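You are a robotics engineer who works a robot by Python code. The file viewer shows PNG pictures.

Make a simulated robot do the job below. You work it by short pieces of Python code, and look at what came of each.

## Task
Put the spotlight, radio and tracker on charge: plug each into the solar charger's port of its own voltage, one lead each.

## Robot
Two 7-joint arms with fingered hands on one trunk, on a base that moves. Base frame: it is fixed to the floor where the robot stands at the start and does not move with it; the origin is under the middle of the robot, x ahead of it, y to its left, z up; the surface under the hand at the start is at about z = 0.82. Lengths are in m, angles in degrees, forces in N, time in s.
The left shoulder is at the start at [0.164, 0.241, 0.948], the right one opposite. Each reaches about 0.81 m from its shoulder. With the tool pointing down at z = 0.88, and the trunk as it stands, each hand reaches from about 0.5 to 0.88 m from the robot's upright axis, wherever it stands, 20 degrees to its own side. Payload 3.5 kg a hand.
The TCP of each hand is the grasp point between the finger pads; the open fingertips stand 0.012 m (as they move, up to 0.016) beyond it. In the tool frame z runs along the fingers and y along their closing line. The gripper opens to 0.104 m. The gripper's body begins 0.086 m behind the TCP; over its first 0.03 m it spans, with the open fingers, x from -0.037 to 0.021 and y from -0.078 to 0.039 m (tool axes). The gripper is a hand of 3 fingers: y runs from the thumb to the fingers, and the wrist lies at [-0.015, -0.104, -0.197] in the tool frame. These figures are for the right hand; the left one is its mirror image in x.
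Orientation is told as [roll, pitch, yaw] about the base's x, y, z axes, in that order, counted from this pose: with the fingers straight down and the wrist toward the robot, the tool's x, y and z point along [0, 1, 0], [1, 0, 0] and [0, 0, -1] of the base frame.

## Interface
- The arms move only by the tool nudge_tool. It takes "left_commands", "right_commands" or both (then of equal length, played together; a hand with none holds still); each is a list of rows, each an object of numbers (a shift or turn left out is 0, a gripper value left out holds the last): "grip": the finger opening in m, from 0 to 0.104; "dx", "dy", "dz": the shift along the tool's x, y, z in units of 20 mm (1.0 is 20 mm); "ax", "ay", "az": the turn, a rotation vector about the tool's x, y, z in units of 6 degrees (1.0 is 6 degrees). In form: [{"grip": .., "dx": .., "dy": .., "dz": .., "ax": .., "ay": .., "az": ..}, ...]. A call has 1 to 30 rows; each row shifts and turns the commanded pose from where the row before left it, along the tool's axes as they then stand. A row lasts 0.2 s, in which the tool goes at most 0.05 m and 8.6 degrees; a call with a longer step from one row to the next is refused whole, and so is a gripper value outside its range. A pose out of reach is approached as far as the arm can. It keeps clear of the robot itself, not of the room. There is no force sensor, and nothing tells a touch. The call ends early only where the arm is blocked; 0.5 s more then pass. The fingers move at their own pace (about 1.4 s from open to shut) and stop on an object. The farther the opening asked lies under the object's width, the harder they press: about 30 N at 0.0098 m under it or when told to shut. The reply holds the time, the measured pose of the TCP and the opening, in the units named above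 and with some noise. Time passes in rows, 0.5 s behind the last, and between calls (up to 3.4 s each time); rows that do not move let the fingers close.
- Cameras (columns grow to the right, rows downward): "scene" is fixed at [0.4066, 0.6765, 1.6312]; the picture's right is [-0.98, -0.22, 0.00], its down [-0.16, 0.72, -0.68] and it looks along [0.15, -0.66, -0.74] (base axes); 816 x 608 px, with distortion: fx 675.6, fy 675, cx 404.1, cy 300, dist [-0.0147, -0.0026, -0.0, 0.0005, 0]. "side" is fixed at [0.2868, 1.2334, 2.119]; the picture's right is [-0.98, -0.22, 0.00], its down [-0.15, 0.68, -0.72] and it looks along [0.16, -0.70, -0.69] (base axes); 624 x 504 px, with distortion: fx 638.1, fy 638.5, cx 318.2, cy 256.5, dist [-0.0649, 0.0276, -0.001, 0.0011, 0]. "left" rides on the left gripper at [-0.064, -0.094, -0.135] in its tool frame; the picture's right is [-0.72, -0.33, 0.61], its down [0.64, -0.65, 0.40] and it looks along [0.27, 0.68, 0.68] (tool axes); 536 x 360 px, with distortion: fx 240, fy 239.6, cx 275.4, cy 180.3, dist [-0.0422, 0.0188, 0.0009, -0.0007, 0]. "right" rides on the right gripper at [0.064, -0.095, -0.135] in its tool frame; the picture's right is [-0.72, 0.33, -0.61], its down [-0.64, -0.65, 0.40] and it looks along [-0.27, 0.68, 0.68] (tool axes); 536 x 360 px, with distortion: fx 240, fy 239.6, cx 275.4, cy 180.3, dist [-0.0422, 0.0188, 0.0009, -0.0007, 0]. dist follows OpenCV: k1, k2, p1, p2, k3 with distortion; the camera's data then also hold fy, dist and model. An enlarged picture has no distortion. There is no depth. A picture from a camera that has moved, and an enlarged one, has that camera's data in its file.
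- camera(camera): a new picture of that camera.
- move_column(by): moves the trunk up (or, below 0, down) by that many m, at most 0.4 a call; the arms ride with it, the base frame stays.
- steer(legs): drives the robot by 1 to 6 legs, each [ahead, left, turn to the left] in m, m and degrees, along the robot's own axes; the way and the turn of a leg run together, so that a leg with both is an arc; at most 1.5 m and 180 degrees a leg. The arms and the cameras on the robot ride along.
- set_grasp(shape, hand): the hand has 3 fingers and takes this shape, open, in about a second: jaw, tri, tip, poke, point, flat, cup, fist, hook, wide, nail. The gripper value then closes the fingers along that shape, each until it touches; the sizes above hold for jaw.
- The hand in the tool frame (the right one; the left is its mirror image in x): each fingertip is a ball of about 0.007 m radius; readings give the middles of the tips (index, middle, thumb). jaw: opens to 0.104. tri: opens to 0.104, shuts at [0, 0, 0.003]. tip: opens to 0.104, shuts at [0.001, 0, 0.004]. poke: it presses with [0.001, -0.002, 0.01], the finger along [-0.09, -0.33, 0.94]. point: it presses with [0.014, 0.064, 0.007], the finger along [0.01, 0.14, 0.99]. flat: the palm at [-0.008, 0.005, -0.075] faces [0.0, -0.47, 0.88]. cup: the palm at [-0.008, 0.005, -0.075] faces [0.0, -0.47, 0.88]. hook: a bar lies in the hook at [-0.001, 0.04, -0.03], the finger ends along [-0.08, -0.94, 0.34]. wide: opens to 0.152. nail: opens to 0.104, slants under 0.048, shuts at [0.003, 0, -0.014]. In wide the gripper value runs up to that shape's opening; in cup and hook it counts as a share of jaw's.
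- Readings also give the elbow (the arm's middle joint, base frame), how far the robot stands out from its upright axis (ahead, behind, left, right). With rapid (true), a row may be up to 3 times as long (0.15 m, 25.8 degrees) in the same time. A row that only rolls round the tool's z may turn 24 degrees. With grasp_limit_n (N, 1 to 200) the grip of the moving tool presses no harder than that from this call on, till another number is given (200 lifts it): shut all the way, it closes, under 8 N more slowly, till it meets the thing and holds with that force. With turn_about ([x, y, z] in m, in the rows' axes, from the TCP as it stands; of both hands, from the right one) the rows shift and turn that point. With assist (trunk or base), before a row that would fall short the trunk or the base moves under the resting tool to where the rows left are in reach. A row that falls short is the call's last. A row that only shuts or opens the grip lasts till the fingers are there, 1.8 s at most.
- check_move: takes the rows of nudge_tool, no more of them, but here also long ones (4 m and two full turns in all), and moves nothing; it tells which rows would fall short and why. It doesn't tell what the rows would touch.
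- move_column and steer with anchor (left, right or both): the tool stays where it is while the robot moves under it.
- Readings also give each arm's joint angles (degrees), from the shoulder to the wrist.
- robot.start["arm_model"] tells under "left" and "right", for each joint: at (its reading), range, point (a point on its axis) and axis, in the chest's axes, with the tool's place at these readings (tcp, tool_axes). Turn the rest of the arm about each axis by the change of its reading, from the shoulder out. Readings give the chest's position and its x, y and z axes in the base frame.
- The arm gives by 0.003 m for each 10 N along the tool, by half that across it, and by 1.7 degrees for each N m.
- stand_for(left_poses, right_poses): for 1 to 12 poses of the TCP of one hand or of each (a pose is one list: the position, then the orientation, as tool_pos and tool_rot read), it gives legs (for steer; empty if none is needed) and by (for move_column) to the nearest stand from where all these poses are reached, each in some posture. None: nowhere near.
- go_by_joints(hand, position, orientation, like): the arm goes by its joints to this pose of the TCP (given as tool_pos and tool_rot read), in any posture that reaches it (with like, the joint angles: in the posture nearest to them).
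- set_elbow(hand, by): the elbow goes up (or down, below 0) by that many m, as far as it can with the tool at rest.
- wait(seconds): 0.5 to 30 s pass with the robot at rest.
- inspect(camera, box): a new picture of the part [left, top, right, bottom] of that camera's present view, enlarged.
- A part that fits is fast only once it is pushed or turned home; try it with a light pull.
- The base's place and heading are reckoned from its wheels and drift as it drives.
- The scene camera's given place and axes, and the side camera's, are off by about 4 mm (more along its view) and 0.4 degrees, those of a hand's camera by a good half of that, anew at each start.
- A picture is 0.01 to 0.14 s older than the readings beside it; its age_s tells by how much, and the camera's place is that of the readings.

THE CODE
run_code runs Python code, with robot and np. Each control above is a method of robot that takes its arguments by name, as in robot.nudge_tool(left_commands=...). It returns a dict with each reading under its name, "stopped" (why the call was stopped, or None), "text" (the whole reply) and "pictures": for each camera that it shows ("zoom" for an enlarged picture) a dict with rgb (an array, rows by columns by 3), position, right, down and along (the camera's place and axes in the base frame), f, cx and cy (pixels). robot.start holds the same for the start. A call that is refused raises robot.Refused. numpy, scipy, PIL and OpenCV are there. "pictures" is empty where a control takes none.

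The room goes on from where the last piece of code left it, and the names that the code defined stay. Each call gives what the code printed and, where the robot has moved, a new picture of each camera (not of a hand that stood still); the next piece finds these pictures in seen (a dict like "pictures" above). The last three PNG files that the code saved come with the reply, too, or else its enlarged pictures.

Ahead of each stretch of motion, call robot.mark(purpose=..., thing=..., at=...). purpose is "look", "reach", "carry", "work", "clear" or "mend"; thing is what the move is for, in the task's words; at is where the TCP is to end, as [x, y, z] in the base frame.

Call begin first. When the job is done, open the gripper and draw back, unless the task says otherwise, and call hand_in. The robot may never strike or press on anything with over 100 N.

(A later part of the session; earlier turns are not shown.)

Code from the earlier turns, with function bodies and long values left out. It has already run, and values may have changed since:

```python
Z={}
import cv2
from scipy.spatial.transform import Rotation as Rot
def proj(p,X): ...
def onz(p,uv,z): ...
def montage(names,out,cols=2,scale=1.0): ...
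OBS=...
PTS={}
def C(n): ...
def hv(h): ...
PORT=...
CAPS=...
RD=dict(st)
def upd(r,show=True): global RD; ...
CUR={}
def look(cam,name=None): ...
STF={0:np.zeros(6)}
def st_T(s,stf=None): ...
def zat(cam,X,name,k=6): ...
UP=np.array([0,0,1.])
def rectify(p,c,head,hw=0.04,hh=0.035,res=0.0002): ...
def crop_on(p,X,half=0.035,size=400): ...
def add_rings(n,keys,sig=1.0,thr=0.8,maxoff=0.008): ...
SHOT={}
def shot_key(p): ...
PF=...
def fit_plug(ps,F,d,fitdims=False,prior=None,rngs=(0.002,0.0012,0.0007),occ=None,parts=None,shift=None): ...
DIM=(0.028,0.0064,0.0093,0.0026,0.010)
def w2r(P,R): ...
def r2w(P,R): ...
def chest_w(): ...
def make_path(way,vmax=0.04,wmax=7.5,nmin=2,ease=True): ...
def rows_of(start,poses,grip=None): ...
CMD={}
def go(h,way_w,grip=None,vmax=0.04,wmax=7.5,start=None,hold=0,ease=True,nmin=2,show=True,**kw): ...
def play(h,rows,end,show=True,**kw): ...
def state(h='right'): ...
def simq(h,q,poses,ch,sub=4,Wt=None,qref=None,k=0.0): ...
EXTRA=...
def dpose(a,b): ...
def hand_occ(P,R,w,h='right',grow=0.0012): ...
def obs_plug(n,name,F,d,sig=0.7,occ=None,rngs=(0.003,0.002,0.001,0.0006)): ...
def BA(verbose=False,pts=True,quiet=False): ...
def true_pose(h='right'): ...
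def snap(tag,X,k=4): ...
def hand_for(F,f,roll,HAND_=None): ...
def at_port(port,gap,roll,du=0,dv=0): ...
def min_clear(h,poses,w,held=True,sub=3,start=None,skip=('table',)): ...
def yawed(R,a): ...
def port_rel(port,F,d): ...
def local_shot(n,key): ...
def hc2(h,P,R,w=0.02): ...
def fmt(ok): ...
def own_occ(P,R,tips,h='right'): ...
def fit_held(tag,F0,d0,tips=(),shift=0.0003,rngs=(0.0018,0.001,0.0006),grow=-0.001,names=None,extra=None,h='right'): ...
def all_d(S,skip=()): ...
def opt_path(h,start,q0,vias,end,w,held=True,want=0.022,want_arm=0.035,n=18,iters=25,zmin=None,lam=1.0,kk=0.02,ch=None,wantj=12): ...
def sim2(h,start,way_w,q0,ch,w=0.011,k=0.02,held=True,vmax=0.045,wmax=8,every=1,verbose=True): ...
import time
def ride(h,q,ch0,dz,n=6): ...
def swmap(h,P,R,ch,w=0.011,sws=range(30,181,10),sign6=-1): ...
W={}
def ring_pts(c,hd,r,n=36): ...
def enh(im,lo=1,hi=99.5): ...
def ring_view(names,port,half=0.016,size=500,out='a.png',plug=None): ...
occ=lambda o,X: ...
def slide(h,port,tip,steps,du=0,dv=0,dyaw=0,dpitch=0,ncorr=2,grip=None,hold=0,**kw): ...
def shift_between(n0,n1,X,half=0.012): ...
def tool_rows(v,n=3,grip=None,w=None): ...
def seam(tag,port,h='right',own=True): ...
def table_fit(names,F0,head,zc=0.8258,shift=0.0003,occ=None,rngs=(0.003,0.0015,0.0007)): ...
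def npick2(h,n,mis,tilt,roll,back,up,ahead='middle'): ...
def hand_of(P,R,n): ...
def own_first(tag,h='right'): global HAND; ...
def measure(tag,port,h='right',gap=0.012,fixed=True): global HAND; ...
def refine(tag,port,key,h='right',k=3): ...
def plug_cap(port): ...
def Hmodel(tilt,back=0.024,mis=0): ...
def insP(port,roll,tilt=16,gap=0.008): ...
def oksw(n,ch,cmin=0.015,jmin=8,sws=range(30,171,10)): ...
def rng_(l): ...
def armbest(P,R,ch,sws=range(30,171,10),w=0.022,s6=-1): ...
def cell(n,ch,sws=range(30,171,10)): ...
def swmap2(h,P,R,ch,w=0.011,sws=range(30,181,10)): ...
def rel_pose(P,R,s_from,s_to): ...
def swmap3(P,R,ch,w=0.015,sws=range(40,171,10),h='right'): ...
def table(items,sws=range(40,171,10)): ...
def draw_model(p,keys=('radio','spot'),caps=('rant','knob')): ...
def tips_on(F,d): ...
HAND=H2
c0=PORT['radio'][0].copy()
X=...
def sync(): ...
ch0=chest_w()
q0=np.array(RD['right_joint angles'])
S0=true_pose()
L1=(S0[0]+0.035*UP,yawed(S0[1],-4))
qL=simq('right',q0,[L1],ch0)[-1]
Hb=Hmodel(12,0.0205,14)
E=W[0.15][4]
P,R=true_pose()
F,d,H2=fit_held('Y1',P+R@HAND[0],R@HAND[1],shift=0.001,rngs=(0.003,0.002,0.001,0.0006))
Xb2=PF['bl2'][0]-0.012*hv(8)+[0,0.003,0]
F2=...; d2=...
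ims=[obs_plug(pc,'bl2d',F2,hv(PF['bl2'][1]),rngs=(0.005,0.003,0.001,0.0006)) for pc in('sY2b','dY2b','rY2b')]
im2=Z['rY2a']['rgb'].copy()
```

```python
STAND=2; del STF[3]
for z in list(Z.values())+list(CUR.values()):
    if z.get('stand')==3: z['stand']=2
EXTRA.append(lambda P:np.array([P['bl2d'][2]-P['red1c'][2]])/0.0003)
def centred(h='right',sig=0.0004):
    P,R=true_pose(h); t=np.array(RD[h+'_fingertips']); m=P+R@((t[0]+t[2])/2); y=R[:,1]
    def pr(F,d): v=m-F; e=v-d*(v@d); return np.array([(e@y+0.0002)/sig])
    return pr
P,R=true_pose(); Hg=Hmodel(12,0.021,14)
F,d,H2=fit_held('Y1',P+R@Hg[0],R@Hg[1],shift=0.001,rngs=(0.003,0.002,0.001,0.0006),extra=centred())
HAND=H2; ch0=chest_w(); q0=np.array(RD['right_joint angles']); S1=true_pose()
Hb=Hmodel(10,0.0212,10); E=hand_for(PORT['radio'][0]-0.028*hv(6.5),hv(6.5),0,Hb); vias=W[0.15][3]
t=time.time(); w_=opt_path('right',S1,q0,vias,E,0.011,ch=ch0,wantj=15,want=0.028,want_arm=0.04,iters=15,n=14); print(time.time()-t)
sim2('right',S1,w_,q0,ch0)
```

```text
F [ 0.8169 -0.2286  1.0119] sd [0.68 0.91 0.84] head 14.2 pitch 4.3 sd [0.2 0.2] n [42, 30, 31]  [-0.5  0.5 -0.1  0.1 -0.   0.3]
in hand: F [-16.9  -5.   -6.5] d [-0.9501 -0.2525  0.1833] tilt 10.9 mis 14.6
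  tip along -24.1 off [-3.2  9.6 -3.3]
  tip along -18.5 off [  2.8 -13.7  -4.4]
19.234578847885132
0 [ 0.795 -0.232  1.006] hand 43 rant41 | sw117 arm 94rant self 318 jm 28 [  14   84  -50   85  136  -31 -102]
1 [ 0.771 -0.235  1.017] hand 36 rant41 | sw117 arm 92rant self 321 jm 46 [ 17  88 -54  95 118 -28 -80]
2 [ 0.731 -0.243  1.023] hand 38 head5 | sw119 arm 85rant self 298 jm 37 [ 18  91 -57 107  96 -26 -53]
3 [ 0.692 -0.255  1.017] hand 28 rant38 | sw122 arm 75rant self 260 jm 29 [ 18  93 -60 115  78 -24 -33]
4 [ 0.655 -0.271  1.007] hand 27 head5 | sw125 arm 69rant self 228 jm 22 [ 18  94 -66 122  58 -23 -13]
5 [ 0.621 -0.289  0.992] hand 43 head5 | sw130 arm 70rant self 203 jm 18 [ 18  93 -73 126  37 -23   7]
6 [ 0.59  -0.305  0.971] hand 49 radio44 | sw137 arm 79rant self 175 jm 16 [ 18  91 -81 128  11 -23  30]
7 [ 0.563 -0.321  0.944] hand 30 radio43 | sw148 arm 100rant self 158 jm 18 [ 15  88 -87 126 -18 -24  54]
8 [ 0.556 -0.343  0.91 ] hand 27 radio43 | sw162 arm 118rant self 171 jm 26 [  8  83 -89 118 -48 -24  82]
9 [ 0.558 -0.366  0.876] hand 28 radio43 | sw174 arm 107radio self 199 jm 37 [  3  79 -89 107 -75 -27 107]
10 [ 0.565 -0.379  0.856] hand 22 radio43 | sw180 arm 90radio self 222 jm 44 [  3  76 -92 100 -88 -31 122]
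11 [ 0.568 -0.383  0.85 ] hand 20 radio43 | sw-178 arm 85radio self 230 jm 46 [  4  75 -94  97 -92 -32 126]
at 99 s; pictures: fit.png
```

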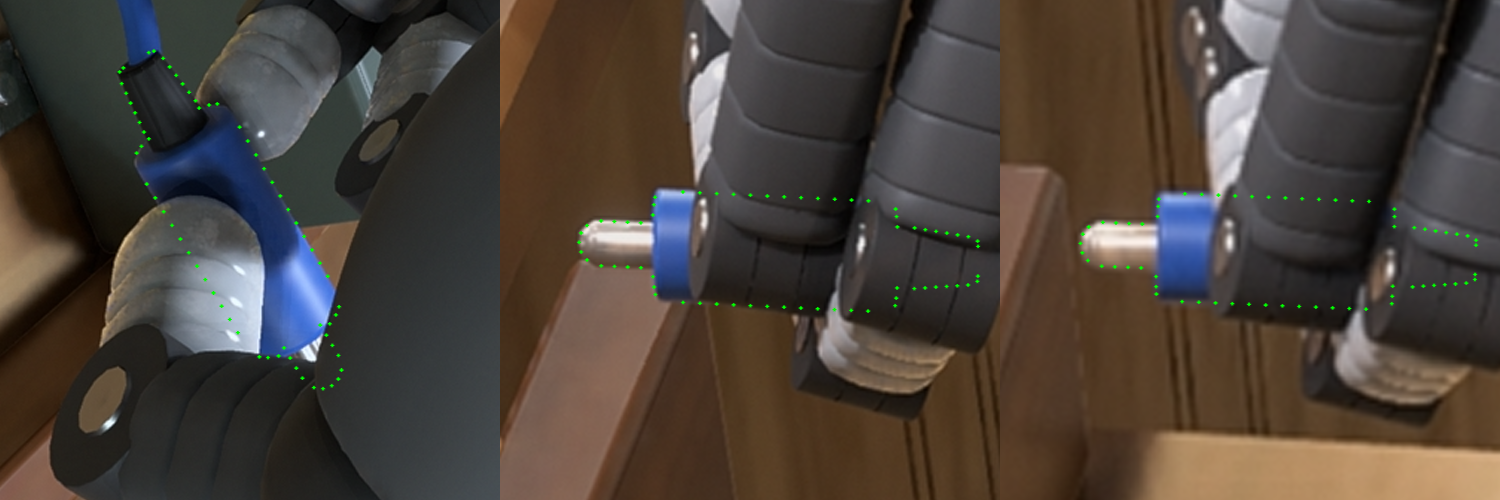

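```python
c,hd=PORT['radio']; Fd=c-0.046*hv(hd); Fd[2]=0.8262
Ed=hand_for(Fd,hv(hd+6),0,Hb)
wy=w_[:5]+[(np.array([0.552,-0.345,0.90]),Ed[1]),(Ed[0]+np.array([0,0.004,0.03]),Ed[1])]
st_=w2r(*S1); p1=make_path([st_]+[w2r(*w) for w in wy+[Ed]],0.042,7.5)
# slower over the last 3 cm
keep=[p for p in p1 if np.linalg.norm(p[0]-w2r(*Ed)[0])>0.035]; last=w2r(*Ed); tail=[(last[0]+np.array([0,0.004*h_/0.03,h_]),last[1]) for h_ in(0.022,0.010,0.003,0.0)]
poses=keep+tail; rows=rows_of(st_,poses); print([round(np.linalg.norm([r_['dx'],r_['dy'],r_['dz']])*20) for r_ in rows])
print(min_clear('right',[r2w(*p) for p in poses],0.011,start=S1))
r=robot.check_move(right_commands=rows); print(r['text'])
if 'every row' in r['text']:
    robot.mark(purpose="carry",thing="blue lead's plug to the table before the radio's port, for a square grip",at=[float(x) for x in last[0]])
    play('right',rows,poses[-1]); state()
    snap('Y3',Fd-0.014*hv(hd),4); P,R=true_pose()
    F,d,H2=fit_held('Y3',P+R@Hb[0],R@Hb[1],shift=0.001,rngs=(0.003,0.002,0.001,0.0006),extra=lambda F,d:np.r_[(F[2]-0.8257)/0.001,d[2]/0.05]); tips_on(F,d)
```

```text
[8, 27, 40, 40, 40, 40, 40, 40, 40, 40, 50, 12, 7, 3]
43rant41 36rant41 37rant41 29rant38 26rant38 28head5 49rant38 27radio44 22radio44 30radio44 32radio38 26radio38 23radio38 22radio38
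every row is in reach
right fingertips at the last pose, as now bent (base frame): [[0.536, -0.394, 0.828], [0.546, -0.406, 0.868], [0.545, -0.417, 0.829]]
rows 14 t 102.1 stopped None | err mm [-0.   0.8 -0.8] deg [ 0.11  0.25 -0.14] | w 0.0103 tips [[0.0031, 0.0099, -0.0153], [-0.0093, -0.0047, -0.0531], [0.0028, -0.0141, -0.0166]]
q [-4.9, 67.7, -83.4, 87.8, -105.2, -28.2, 132.1] swivel 180 chest [0.1815, -0.2881, 1.4231] base [0.1767, -0.293, 58.8]
clear hand (0.0231, 'radio', 38) arm (0.0558, 'radio', 5)
F [ 0.5653 -0.3828  0.8258] sd [0.6  0.74 0.61] head 16.9 pitch 0.5 sd [0.3 0.3] n [39, 28, 29]  [-0.   0.2  0.2 -0.3  0.2 -0.2]
in hand: F [-18.1  -2.   -8.2] d [-0.9825 -0.0946  0.1604] tilt 9.3 mis 5.4
  tip along -23.1 off [-1.5  9.7 -3.4]
  tip along -20.8 off [  0.5 -14.   -5.1]
  along -23.1 left 9.8 up 3.4
  along -20.8 left -14.1 up 4.7
at 102 s; pictures: scene, right, side, fit.png
```

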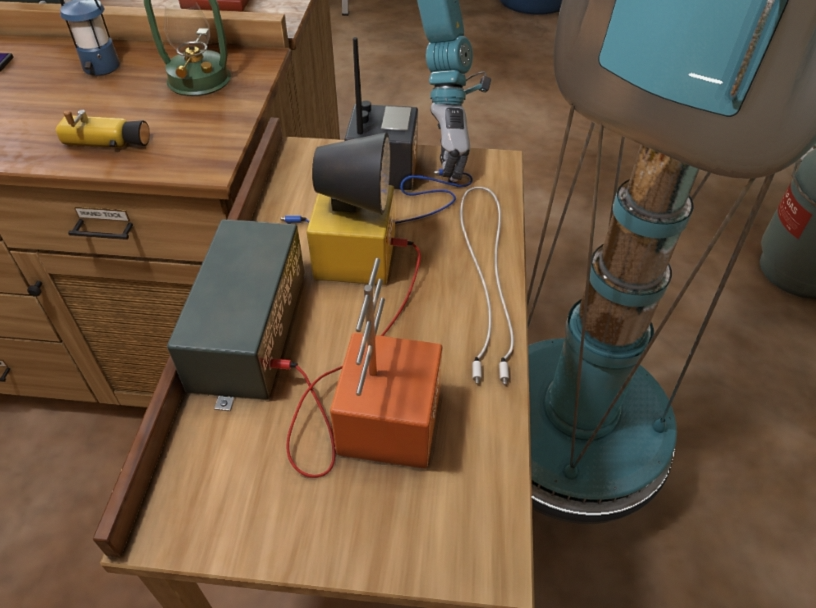

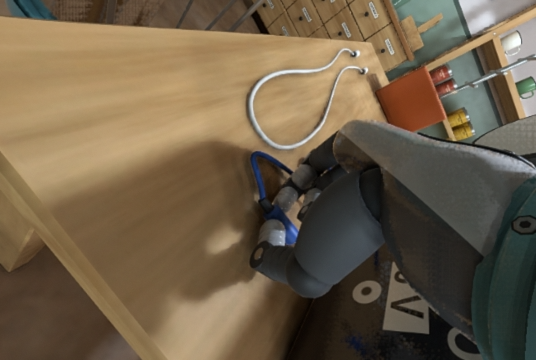

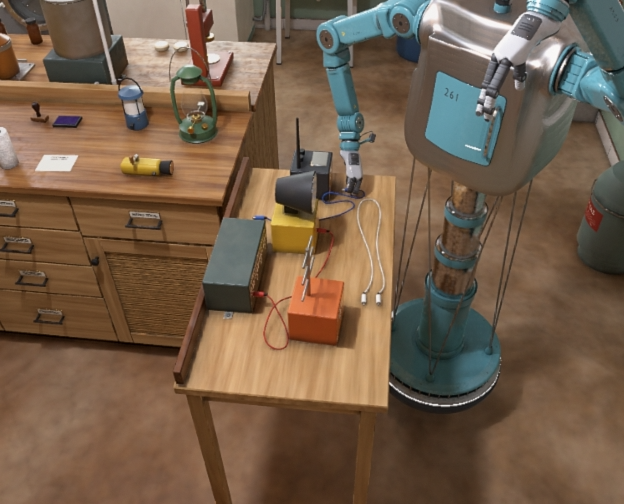

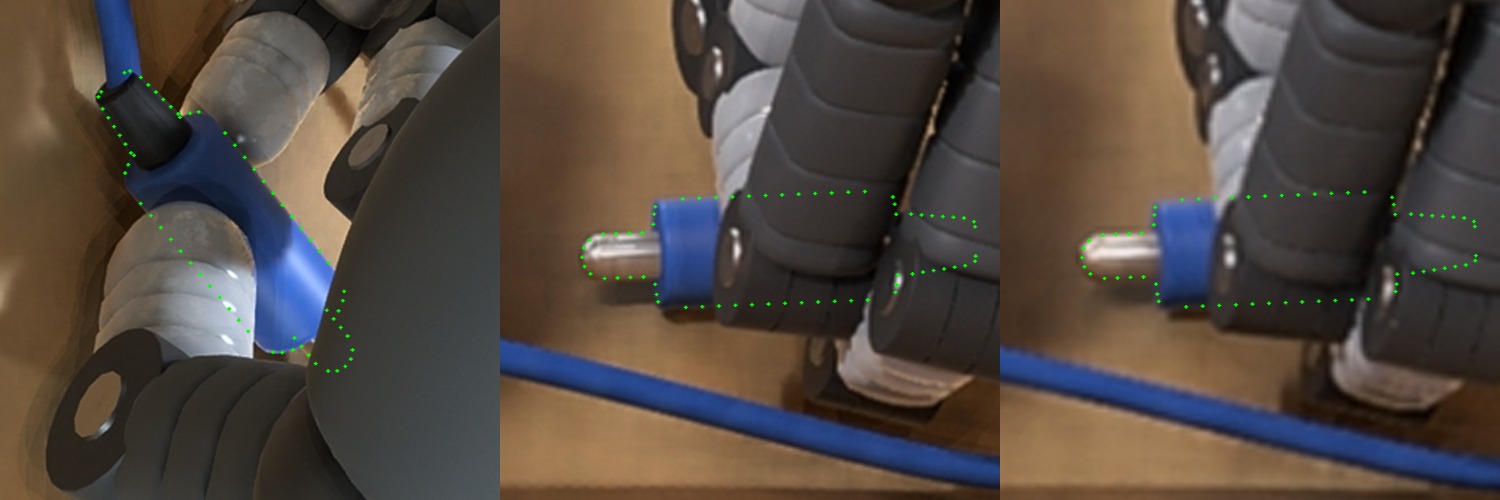

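```python
zat('right',PTS['raport'],'rY3a',4); add_rings('rY3a',['raport'],0.7,maxoff=0.005)
for pc in('rY3','sY3','dY3'):
    P,R=true_pose(); tp_=np.array(RD['right_fingertips']); obs_plug(pc,'bl1e',F,d,occ=own_occ(P,R,tp_) if pc[0]=='r' else hand_occ(P,R,0.01,grow=0),rngs=(0.001,0.0006))
BA(quiet=True); print(PORT['radio'],PTS['bl1e'])
PF['bl1']=(np.r_[(PTS['bl1e']+0.01*d)[:2],0.8257],float(np.degrees(np.arctan2(d[1],d[0]))))
G=npick2('right','bl1',0,21,0,0.0238,0.0012); S1=true_pose(); print(hc2('right',*G,0.021))
st_=w2r(*S1); poses=make_path([st_,w2r(*G)],0.01,6,nmin=3,ease=False)
robot.mark(purpose="reach",thing="blue lead's plug, gripped squarely before the radio",at=[float(x) for x in poses[-1][0]])
play('right',[{'grip':0.021}]+rows_of(st_,poses),poses[-1])
Fr,hr=PF['bl1']; snap('Y4',Fr-0.014*hv(hr),4)
F,d,H2=fit_held('Y4',Fr,hv(hr),shift=0.001,rngs=(0.003,0.002,0.0012,0.0006),extra=lambda F,d:np.r_[(F[2]-0.8257)/0.0003,d[2]/0.01]); tips_on(F,d)
```

```text
rY3a raport [263.6 177.8] 0.95 (np.float64(0.35), np.float64(-0.06))
F [ 0.5653 -0.3828  0.8258] sd [0.01 0.01 0.01] head 17.0 pitch 0.4 sd [0.4 0.4] n [39]  [-0.   0.2]
F [ 0.5653 -0.3828  0.8258] sd [0.01 0.01 0.01] head 17.5 pitch 0.4 sd [0.7 0.5] n [25]  [ 0.2 -0.3]
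F [ 0.5653 -0.3828  0.8258] sd [0.01 0.01 0.01] head 17.2 pitch 0.3 sd [0.5 0.5] n [27]  [ 0.2 -0.2]
stand 1 [-0.11  8.85 -0.27  0.    0.    0.96] sd [0.96 0.95 0.54 0.04 0.05 0.12]
stand 2 [-4.39 17.56 -0.24  0.   -0.    1.46] sd [0.95 1.17 0.56 0.05 0.05 0.12]
shot right [ 0.497 -0.523  0.936] [ 0.02  0.12 -0.01 -0.01 -0.    0.01]
cost 29.7 dof 184
('wh1tip', 'd_ant', array([-0.03,  0.76]))
('bolt', 'd_ch', array([-0.26,  0.65]))
(array([ 0.6128, -0.3806,  0.8612]), 6.5) [ 0.5558 -0.3852  0.8257]
51radio38
rows 4 t 104.5 stopped None | err mm [0.7 0.7 1.1] deg [ 0.12 -0.07  0.22] | w 0.0215 tips [[0.0032, 0.0171, -0.0142], [-0.0097, -0.004, -0.0482], [0.0019, -0.0187, -0.0157]]
q [-13.5, 64.0, -77.5, 89.7, -88.1, -39.5, 108.8] swivel -171 chest [0.1815, -0.2882, 1.4231] base [0.1767, -0.293, 58.8]
F [ 0.5666 -0.3834  0.8257] sd [0.6  0.59 0.28] head 14.8 pitch 0.1 sd [0.1 0.1] n [48, 34, 38]  [ 0.4  0.  -0.2  0.6 -0.2  0.7]
in hand: F [-18.4  -3.3  -5. ] d [-0.9324 -0.0415  0.359 ] tilt 21.1 mis 2.4
  tip along -24.2 off [-1.  19.4 -0.5]
  tip along -22.1 off [ -0.3 -16.4  -2.7]
  along -24.2 left 19.4 up 0.8
  along -22.1 left -16.4 up 2.6
at 104 s; pictures: scene, right, side, fit.png
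```

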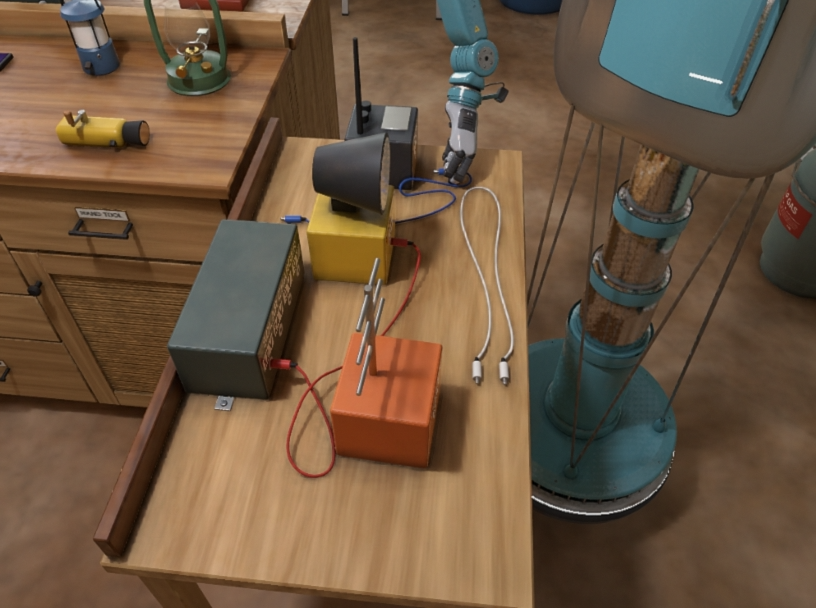

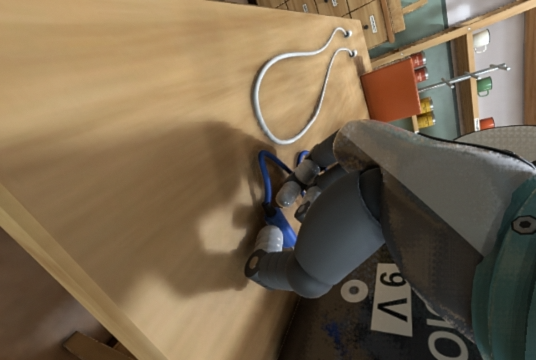

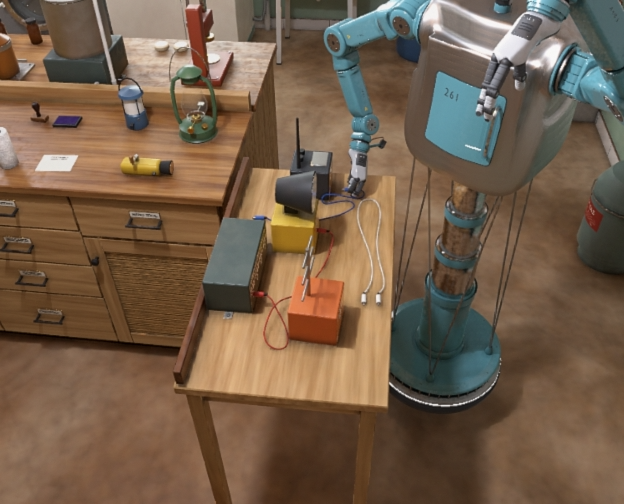

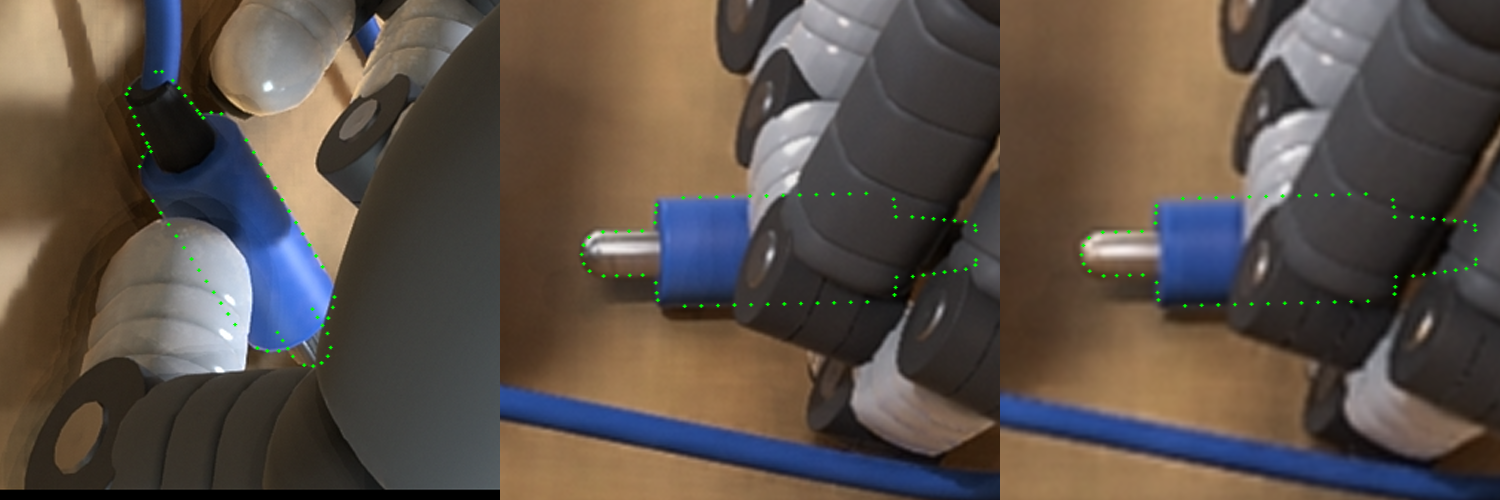

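```python
HAND=(np.array([-0.0186,-0.0015,-0.0045]),np.array([-0.94,-0.02,0.341])); S1=true_pose(); c,hd=PORT['radio']
p0=w2r(S1[0]-0.0007*UP,S1[1]); play('right',rows_of(w2r(*S1),[p0])+[{'grip':0.0}],p0,grasp_limit_n=5)
I0=at_port('radio',0.016,0,dv=0.0015); mid=(S1[0]+0.014*UP+0.004*hv(hd),Rot.from_rotvec(0.2*Rot.from_matrix(I0[1]@S1[1].T).as_rotvec()).as_matrix()@S1[1])
robot.mark(purpose="carry",thing="blue lead's plug to the radio's port",at=[float(x) for x in w2r(*I0)[0]])
go('right',[mid,I0],start=p0,vmax=0.013,wmax=5,hold=1,grasp_limit_n=4)
def measure(tag,port,h='right',gap=0.012,rngs=(0.003,0.002,0.001,0.0006)):
    c,hd=PORT[port]; Xp=c-gap*hv(hd)
    for k in('scene','side',h): look(k,k+tag)
    zat(h,Xp-0.008*hv(hd),h[0]+tag,4); zat('scene',Xp,'s'+tag,6); zat('side',Xp,'d'+tag,6)
    P,R=true_pose(h); print('pic-cmd',dpose(w2r(P,R),CMD[h]) if h in CMD else None)
    F,d,H_=fit_held(tag,P+R@HAND[0],R@HAND[1],h=h,shift=0.0005,rngs=rngs); port_rel(port,F,d); return F,d,H_
F,d,H2=measure('Y5','radio'); state()
ring_view(['rY5','sY5','dY5'],'radio',half=0.02,plug=(F,d))
```

```text
rows 2 t 105.6 stopped None | err mm [0.8 0.1 2.6] deg [ 0.2   0.09 -0.02] | w 0.011 tips [[0.0031, 0.0112, -0.0139], [-0.0083, -0.004, -0.0466], [0.0025, -0.014, -0.0145]]
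q [-13.5, 64.0, -77.5, 89.8, -88.1, -39.5, 108.7] swivel -171 chest [0.1812, -0.2862, 1.4236] base [0.1767, -0.293, 58.8]
rows 8 t 107.6 stopped None | err mm [ 2.3  0.2 -0.8] deg [-0.08 -0.17  0.01] | w 0.0091 tips [[0.0031, 0.0112, -0.0139], [-0.0087, -0.003, -0.0544], [0.0036, -0.0149, -0.015]]
q [-15.3, 71.3, -74.5, 99.2, -77.0, -41.7, 107.5] swivel -176 chest [0.1821, -0.2879, 1.423] base [0.1767, -0.293, 58.8]
pic-cmd [ 0.11  0.48 -1.4  -0.08 -0.05 -0.02]
F [ 0.5959 -0.3819  0.8605] sd [0.32 0.44 0.39] head 6.7 pitch -2.1 sd [0.2 0.2] n [47, 28, 28]  [ 0.  -0.   0.   0.2 -0.2  0.1]
in hand: F [-17.3  -1.3  -4.1] d [-0.9262 -0.0167  0.3765] tilt 22.1 mis 1.0
  tip along -22.8 off [-0.7 12.1 -1.2]
  tip along -23.2 off [ -0.6 -14.   -2.2]
tip: gap 7.7 left 0.7 up -1.1 | front: gap 16.9 left 0.7 up -0.7 | yaw 0.2 pitch -2.1
clear hand (0.0247, 'radio', 15) arm (0.0962, 'radio', 5)
at 108 s; pictures: scene, right, side, fit.png, a.png
```

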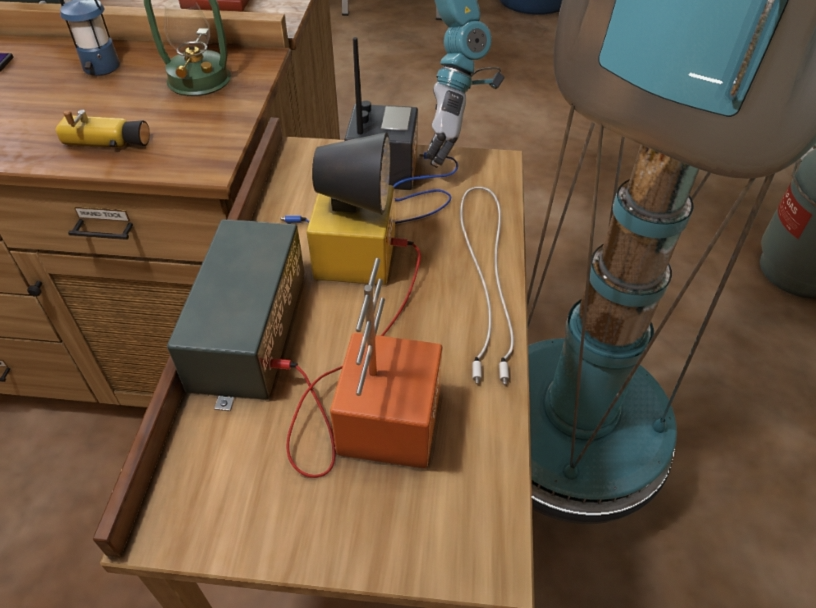

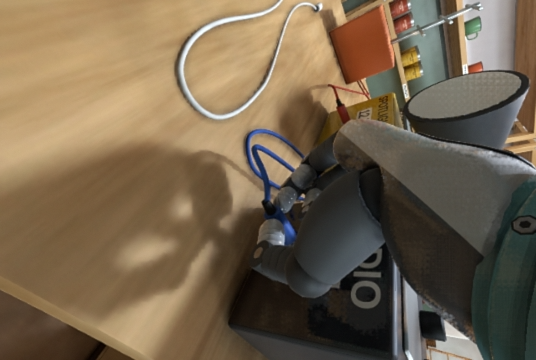

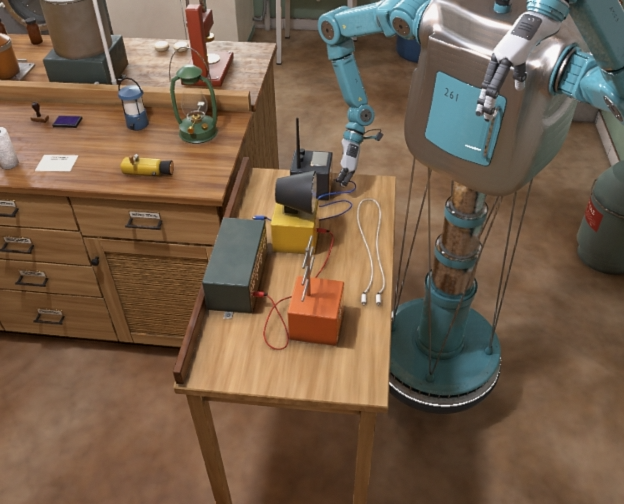

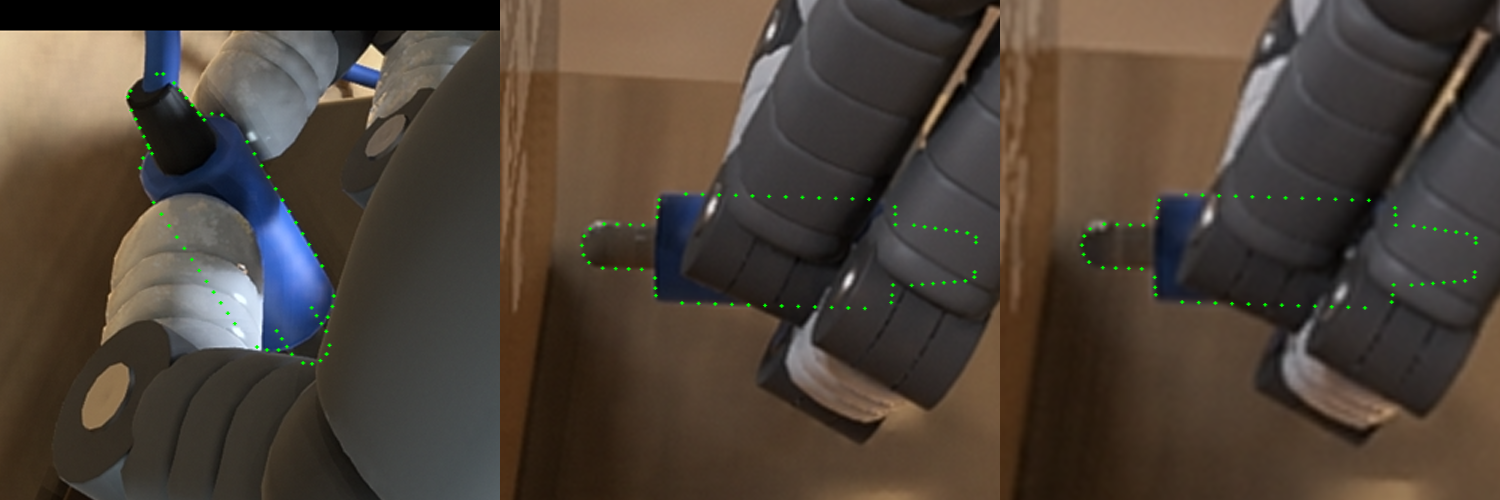

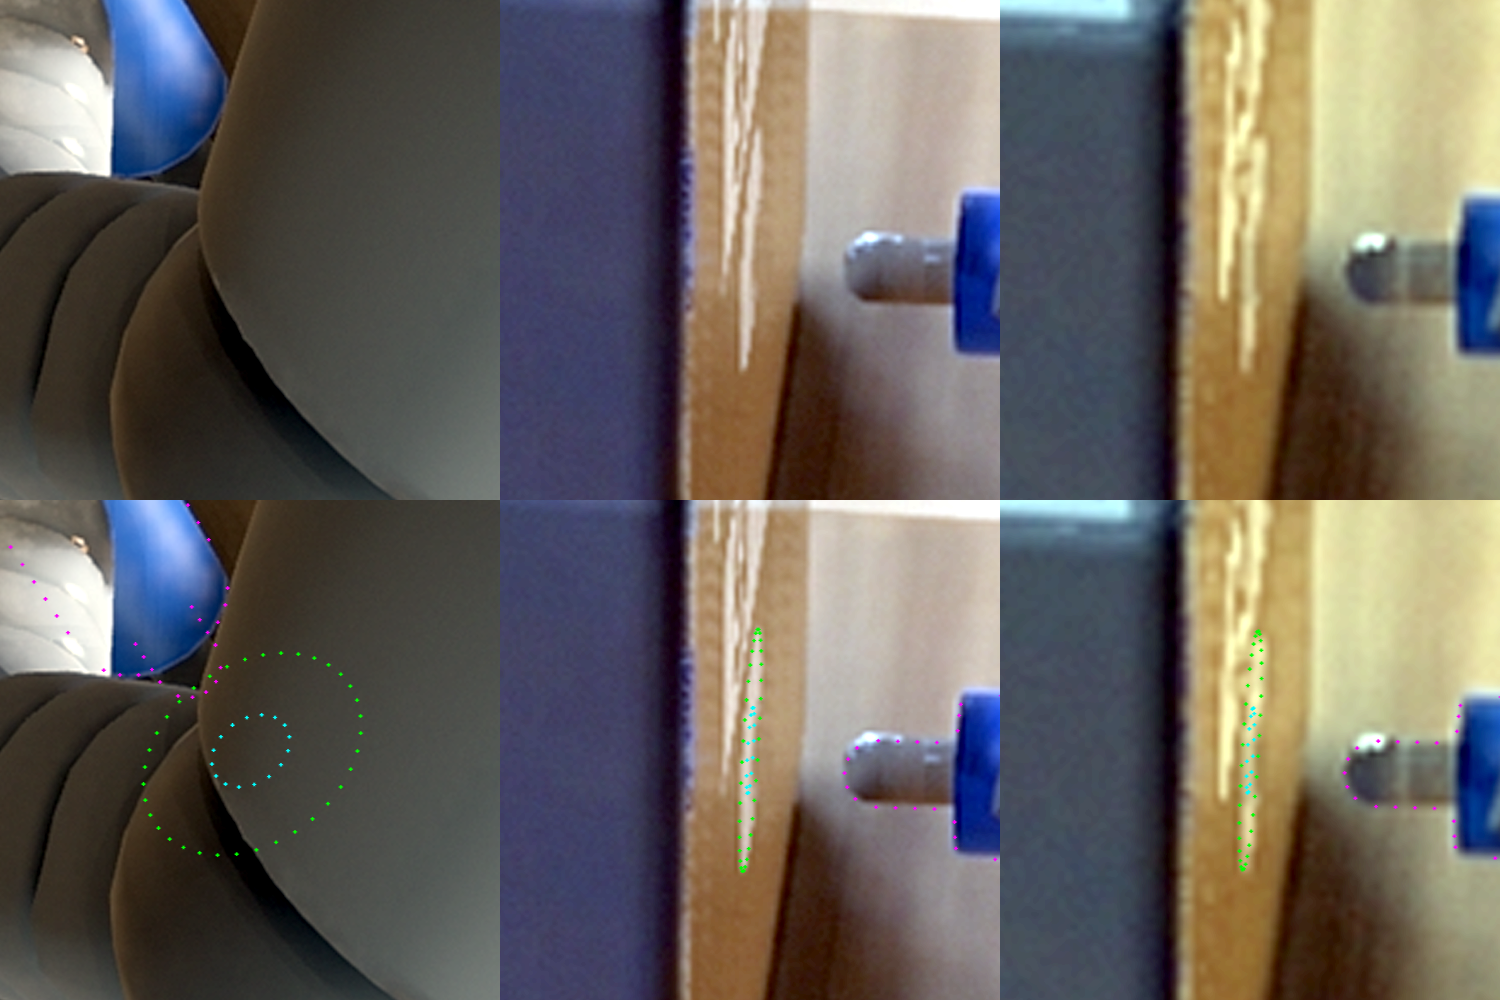

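```python
HAND=H2; tip=F+d*DIM[2]; P,R=true_pose()
robot.mark(purpose="work",thing="push the blue lead's plug into the radio's port",at=[float(v) for v in w2r(P+0.0169*hv(6.5),R)[0]])
slide('right','radio',tip,[0.0025,0.0055],du=-0.0005,dv=0.001,dpitch=1.5,ncorr=2)
F,d,H2=measure('Y6','radio',rngs=(0.002,0.001,0.0006)); state()
ring_view(['rY6','sY6','dY6'],'radio',half=0.016,plug=(F,d))
```

```text
rows 2 t 108.3 stopped None | err mm [-0.7 -1.2  0.4] deg [0.2  0.2  0.03] | w 0.0091 tips [[0.0031, 0.0112, -0.0139], [-0.0087, -0.003, -0.0544], [0.0036, -0.0149, -0.015]]
q [-15.4, 71.4, -74.3, 99.0, -77.0, -42.6, 106.9] swivel -176 chest [0.1821, -0.2879, 1.423] base [0.1767, -0.293, 58.8]
pic-cmd [-0.4   1.96  0.65  0.19  0.24  0.05]
F [ 0.6008 -0.3801  0.8621] sd [0.34 0.47 0.47] head 6.5 pitch -1.0 sd [0.2 0.2] n [45, 30, 28]  [ 0.1 -0.  -0.1  0.7 -0.4  0.5]
in hand: F [-17.1  -1.5  -4.4] d [-0.9249 -0.0198  0.3796] tilt 22.3 mis 1.1
  tip along -22.6 off [-0.7 12.3 -0.9]
  tip along -22.9 off [ -0.5 -13.8  -1.9]
tip: gap 2.6 left 1.9 up 0.7 | front: gap 11.9 left 1.9 up 0.8 | yaw 0.0 pitch -1.0
clear hand (0.0196, 'radio', 15) arm (0.0958, 'radio', 5)
at 108 s; pictures: scene, right, side, fit.png, a.png
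```

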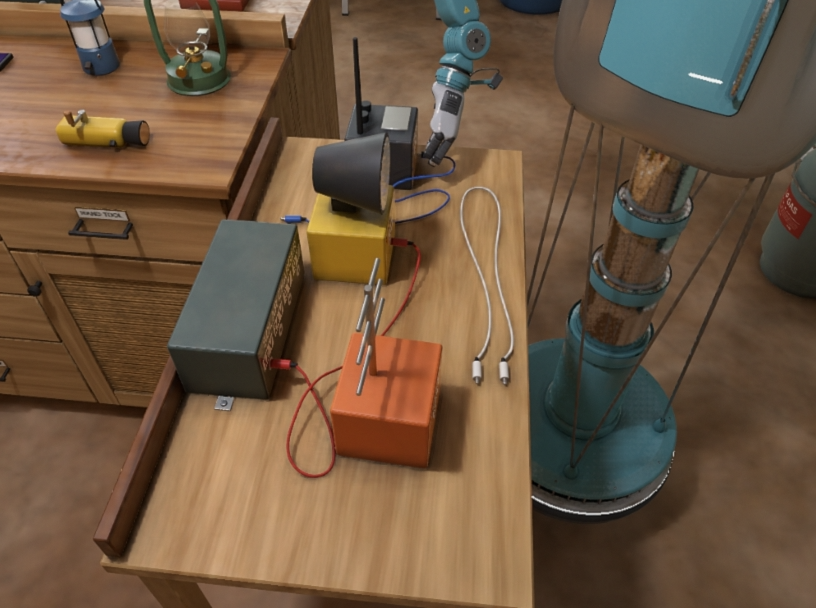

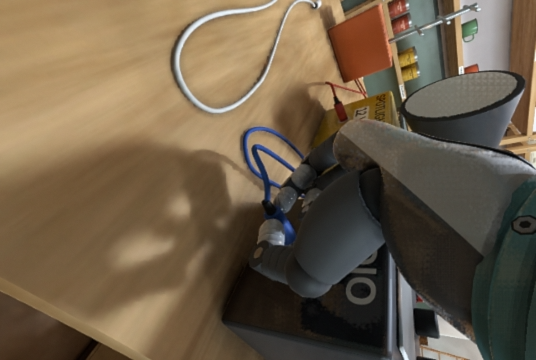

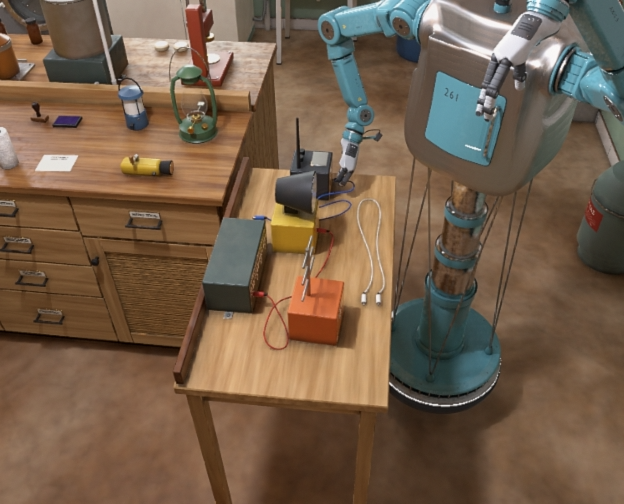

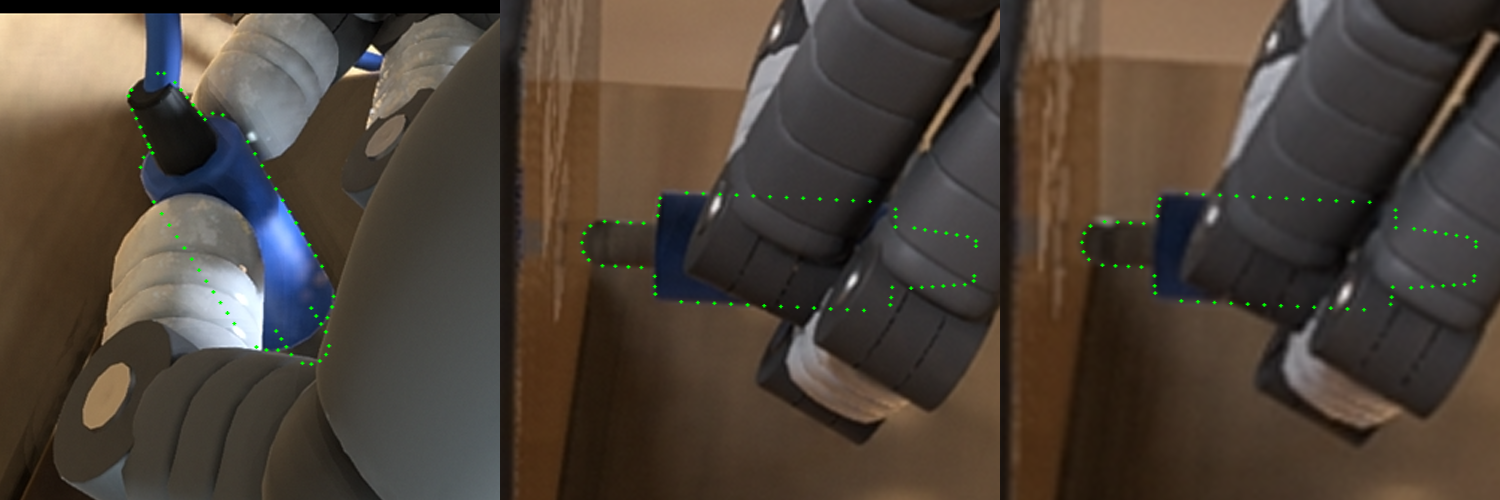

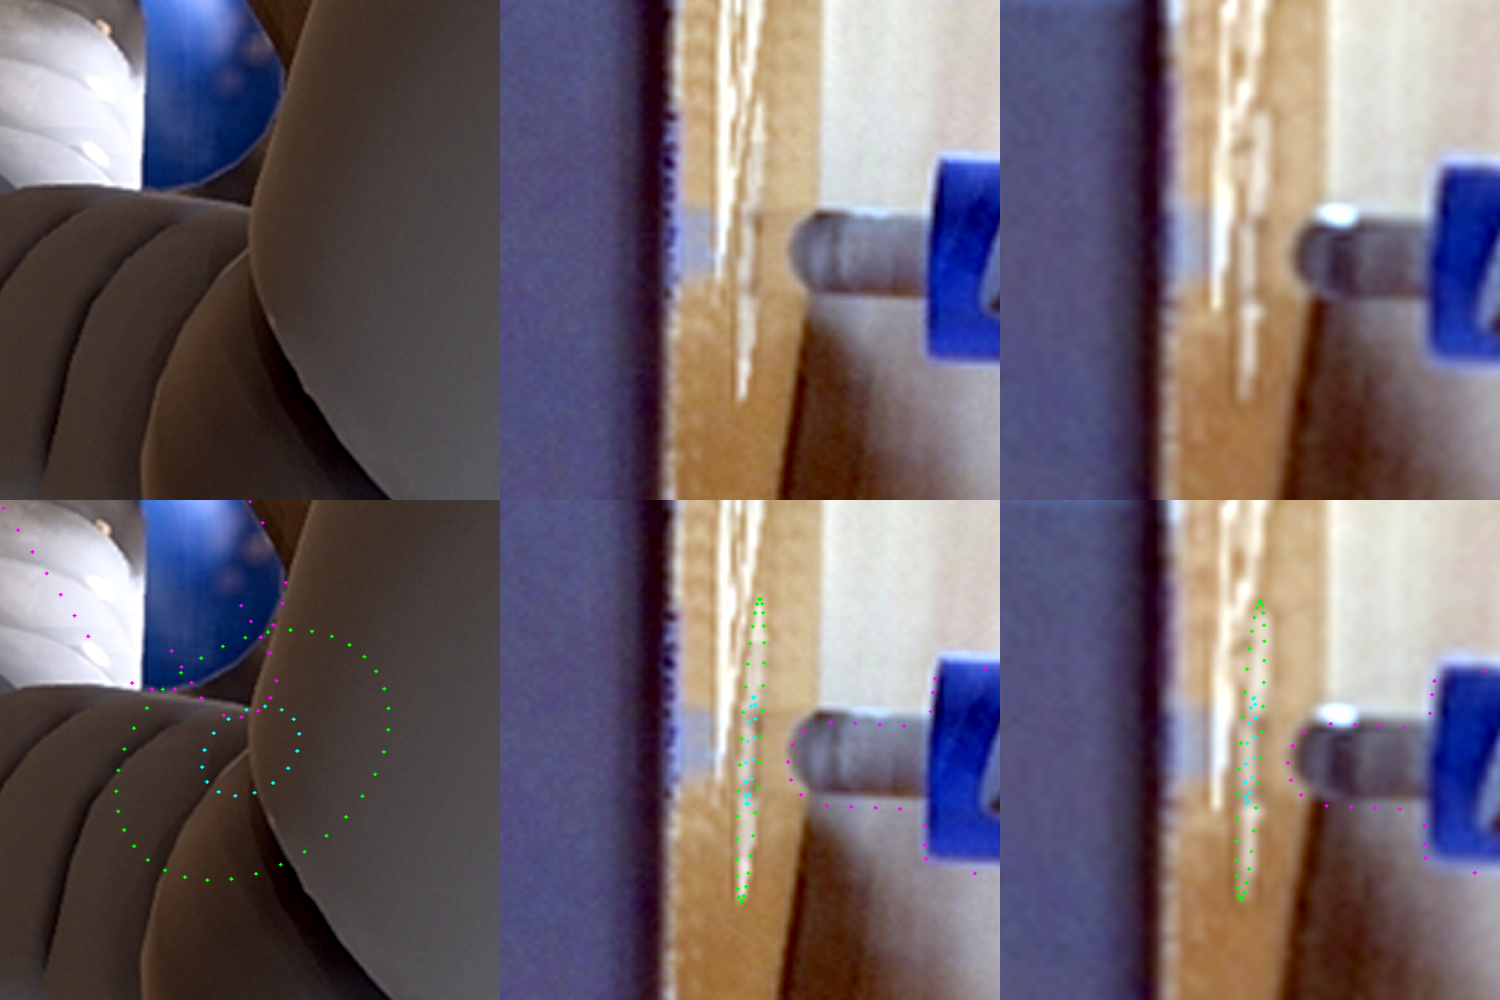

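```python
def face_shift(n_ref,n_now,port,u,v,hw=0.012,hh=0.012,rng=0.004,res=0.0001):
    """where the patch at (u to the right, v up from the port) of the reference picture shows in the present one; mm"""
    c,hd=PORT[port]; X=c+u*hv(hd-90)+v*UP
    a=rectify(C(n_ref),X,hd,hw,hh,res); b=rectify(C(n_now),X,hd,hw+rng,hh+rng,res); g=lambda im:cv2.GaussianBlur(im.astype(np.float32).mean(2),(0,0),3)
    r=cv2.matchTemplate(g(b),g(a),cv2.TM_CCOEFF_NORMED); y,x=np.unravel_index(r.argmax(),r.shape); k=round(rng/res)
    s=np.array([(x-k)*res,-(y-k)*res]); print('shift right, up',np.round(s*1000,2),'score %.2f'%r.max()); return X,s,a,b
def tie(n_ref,n_now,port,u,v,**kw):
    sk=shot_key(Z[n_now]); SHOT[sk]=np.zeros(6); X,s,a,b=face_shift(n_ref,n_now,port,u,v,**kw); hd=PORT[port][1]
    Xs=X+s[0]*hv(hd-90)+s[1]*UP; o=C(n_now)['position']; dd=(Xs-o)/np.linalg.norm(Xs-o); w=X-Xs; e=w-dd*(w@dd); SHOT[sk]=np.r_[st_T(STAND)[0].T@e,0,0,0]; print('shot shift',np.round(e*1000,2),'ray',np.round(dd,2)); return a,b
add_rings('rightY4',['raport'],1.0,maxoff=0.004); local_shot('rightY4','raport'); OBS['raport']=[o for o in OBS['raport'] if o[0]!='rightY4']
c,hd=PORT['radio']
montage([rectify(C('rightY4'),c+0.02*UP,hd,0.06,0.05,0.0002),rectify(C('rightY6'),c+0.02*UP,hd,0.06,0.05,0.0002),rectify(C('rightY3'),c+0.02*UP,hd,0.06,0.05,0.0002),rectify(C('r_radio'),c+0.02*UP,hd,0.06,0.05,0.0002)],'a.png')
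```

```text
rightY4 raport [353.7 290. ] 0.98 (np.float64(-0.99), np.float64(-0.86))
shot shift [ 0.68 -0.44  0.63]
at 108 s; pictures: a.png
```

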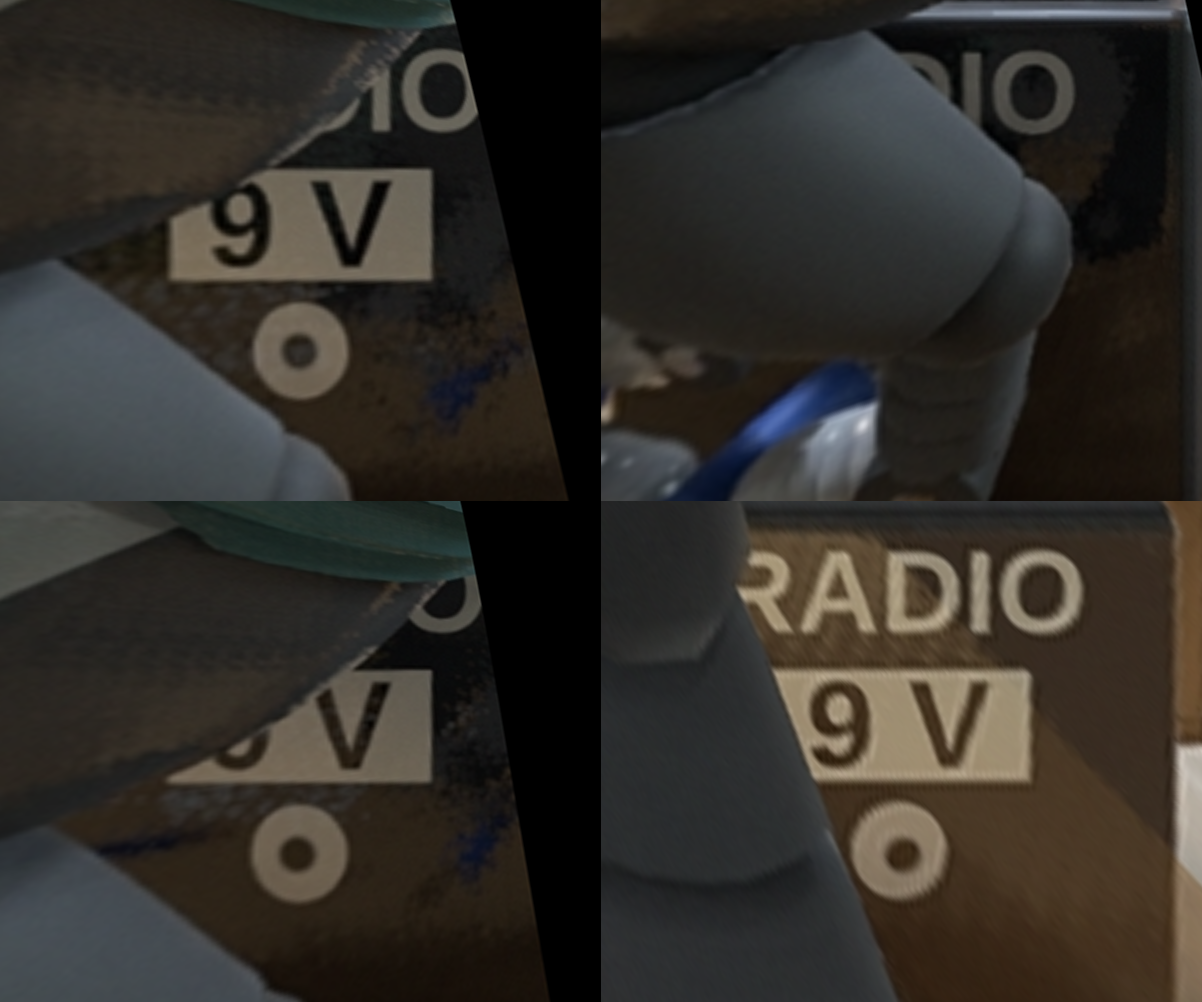

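```python
tie('r_radio','rightY6','radio',0.028,0.052,hw=0.009,hh=0.009); print(shot_key(Z['rightY6'])==shot_key(Z['rY6']))
HAND=H2; P,R=true_pose(); F,d,H2=fit_held('Y6',P+R@HAND[0],R@HAND[1],shift=0.0003,rngs=(0.0015,0.001,0.0006)); port_rel('radio',F,d)
```

```text
shift right, up [-1.6 -0.3] score 0.98
shot shift [ 0.82 -1.16  0.09] ray [ 0.8   0.54 -0.26]
True
F [ 0.601 -0.381  0.862] sd [0.36 0.46 0.32] head 6.6 pitch -1.1 sd [0.2 0.2] n [44, 28, 27]  [-0.1 -0.6 -0.1  0.1 -0.4 -0.1]
in hand: F [-16.5  -1.2  -4.4] d [-0.9249 -0.0196  0.3796] tilt 22.3 mis 1.1
  tip along -22.0 off [-0.7 12.  -1.1]
  tip along -22.4 off [ -0.6 -14.1  -2.1]
tip: gap 2.5 left 1.0 up 0.6 | front: gap 11.8 left 0.9 up 0.8 | yaw 0.1 pitch -1.1
at 108 s; pictures: fit.png
```

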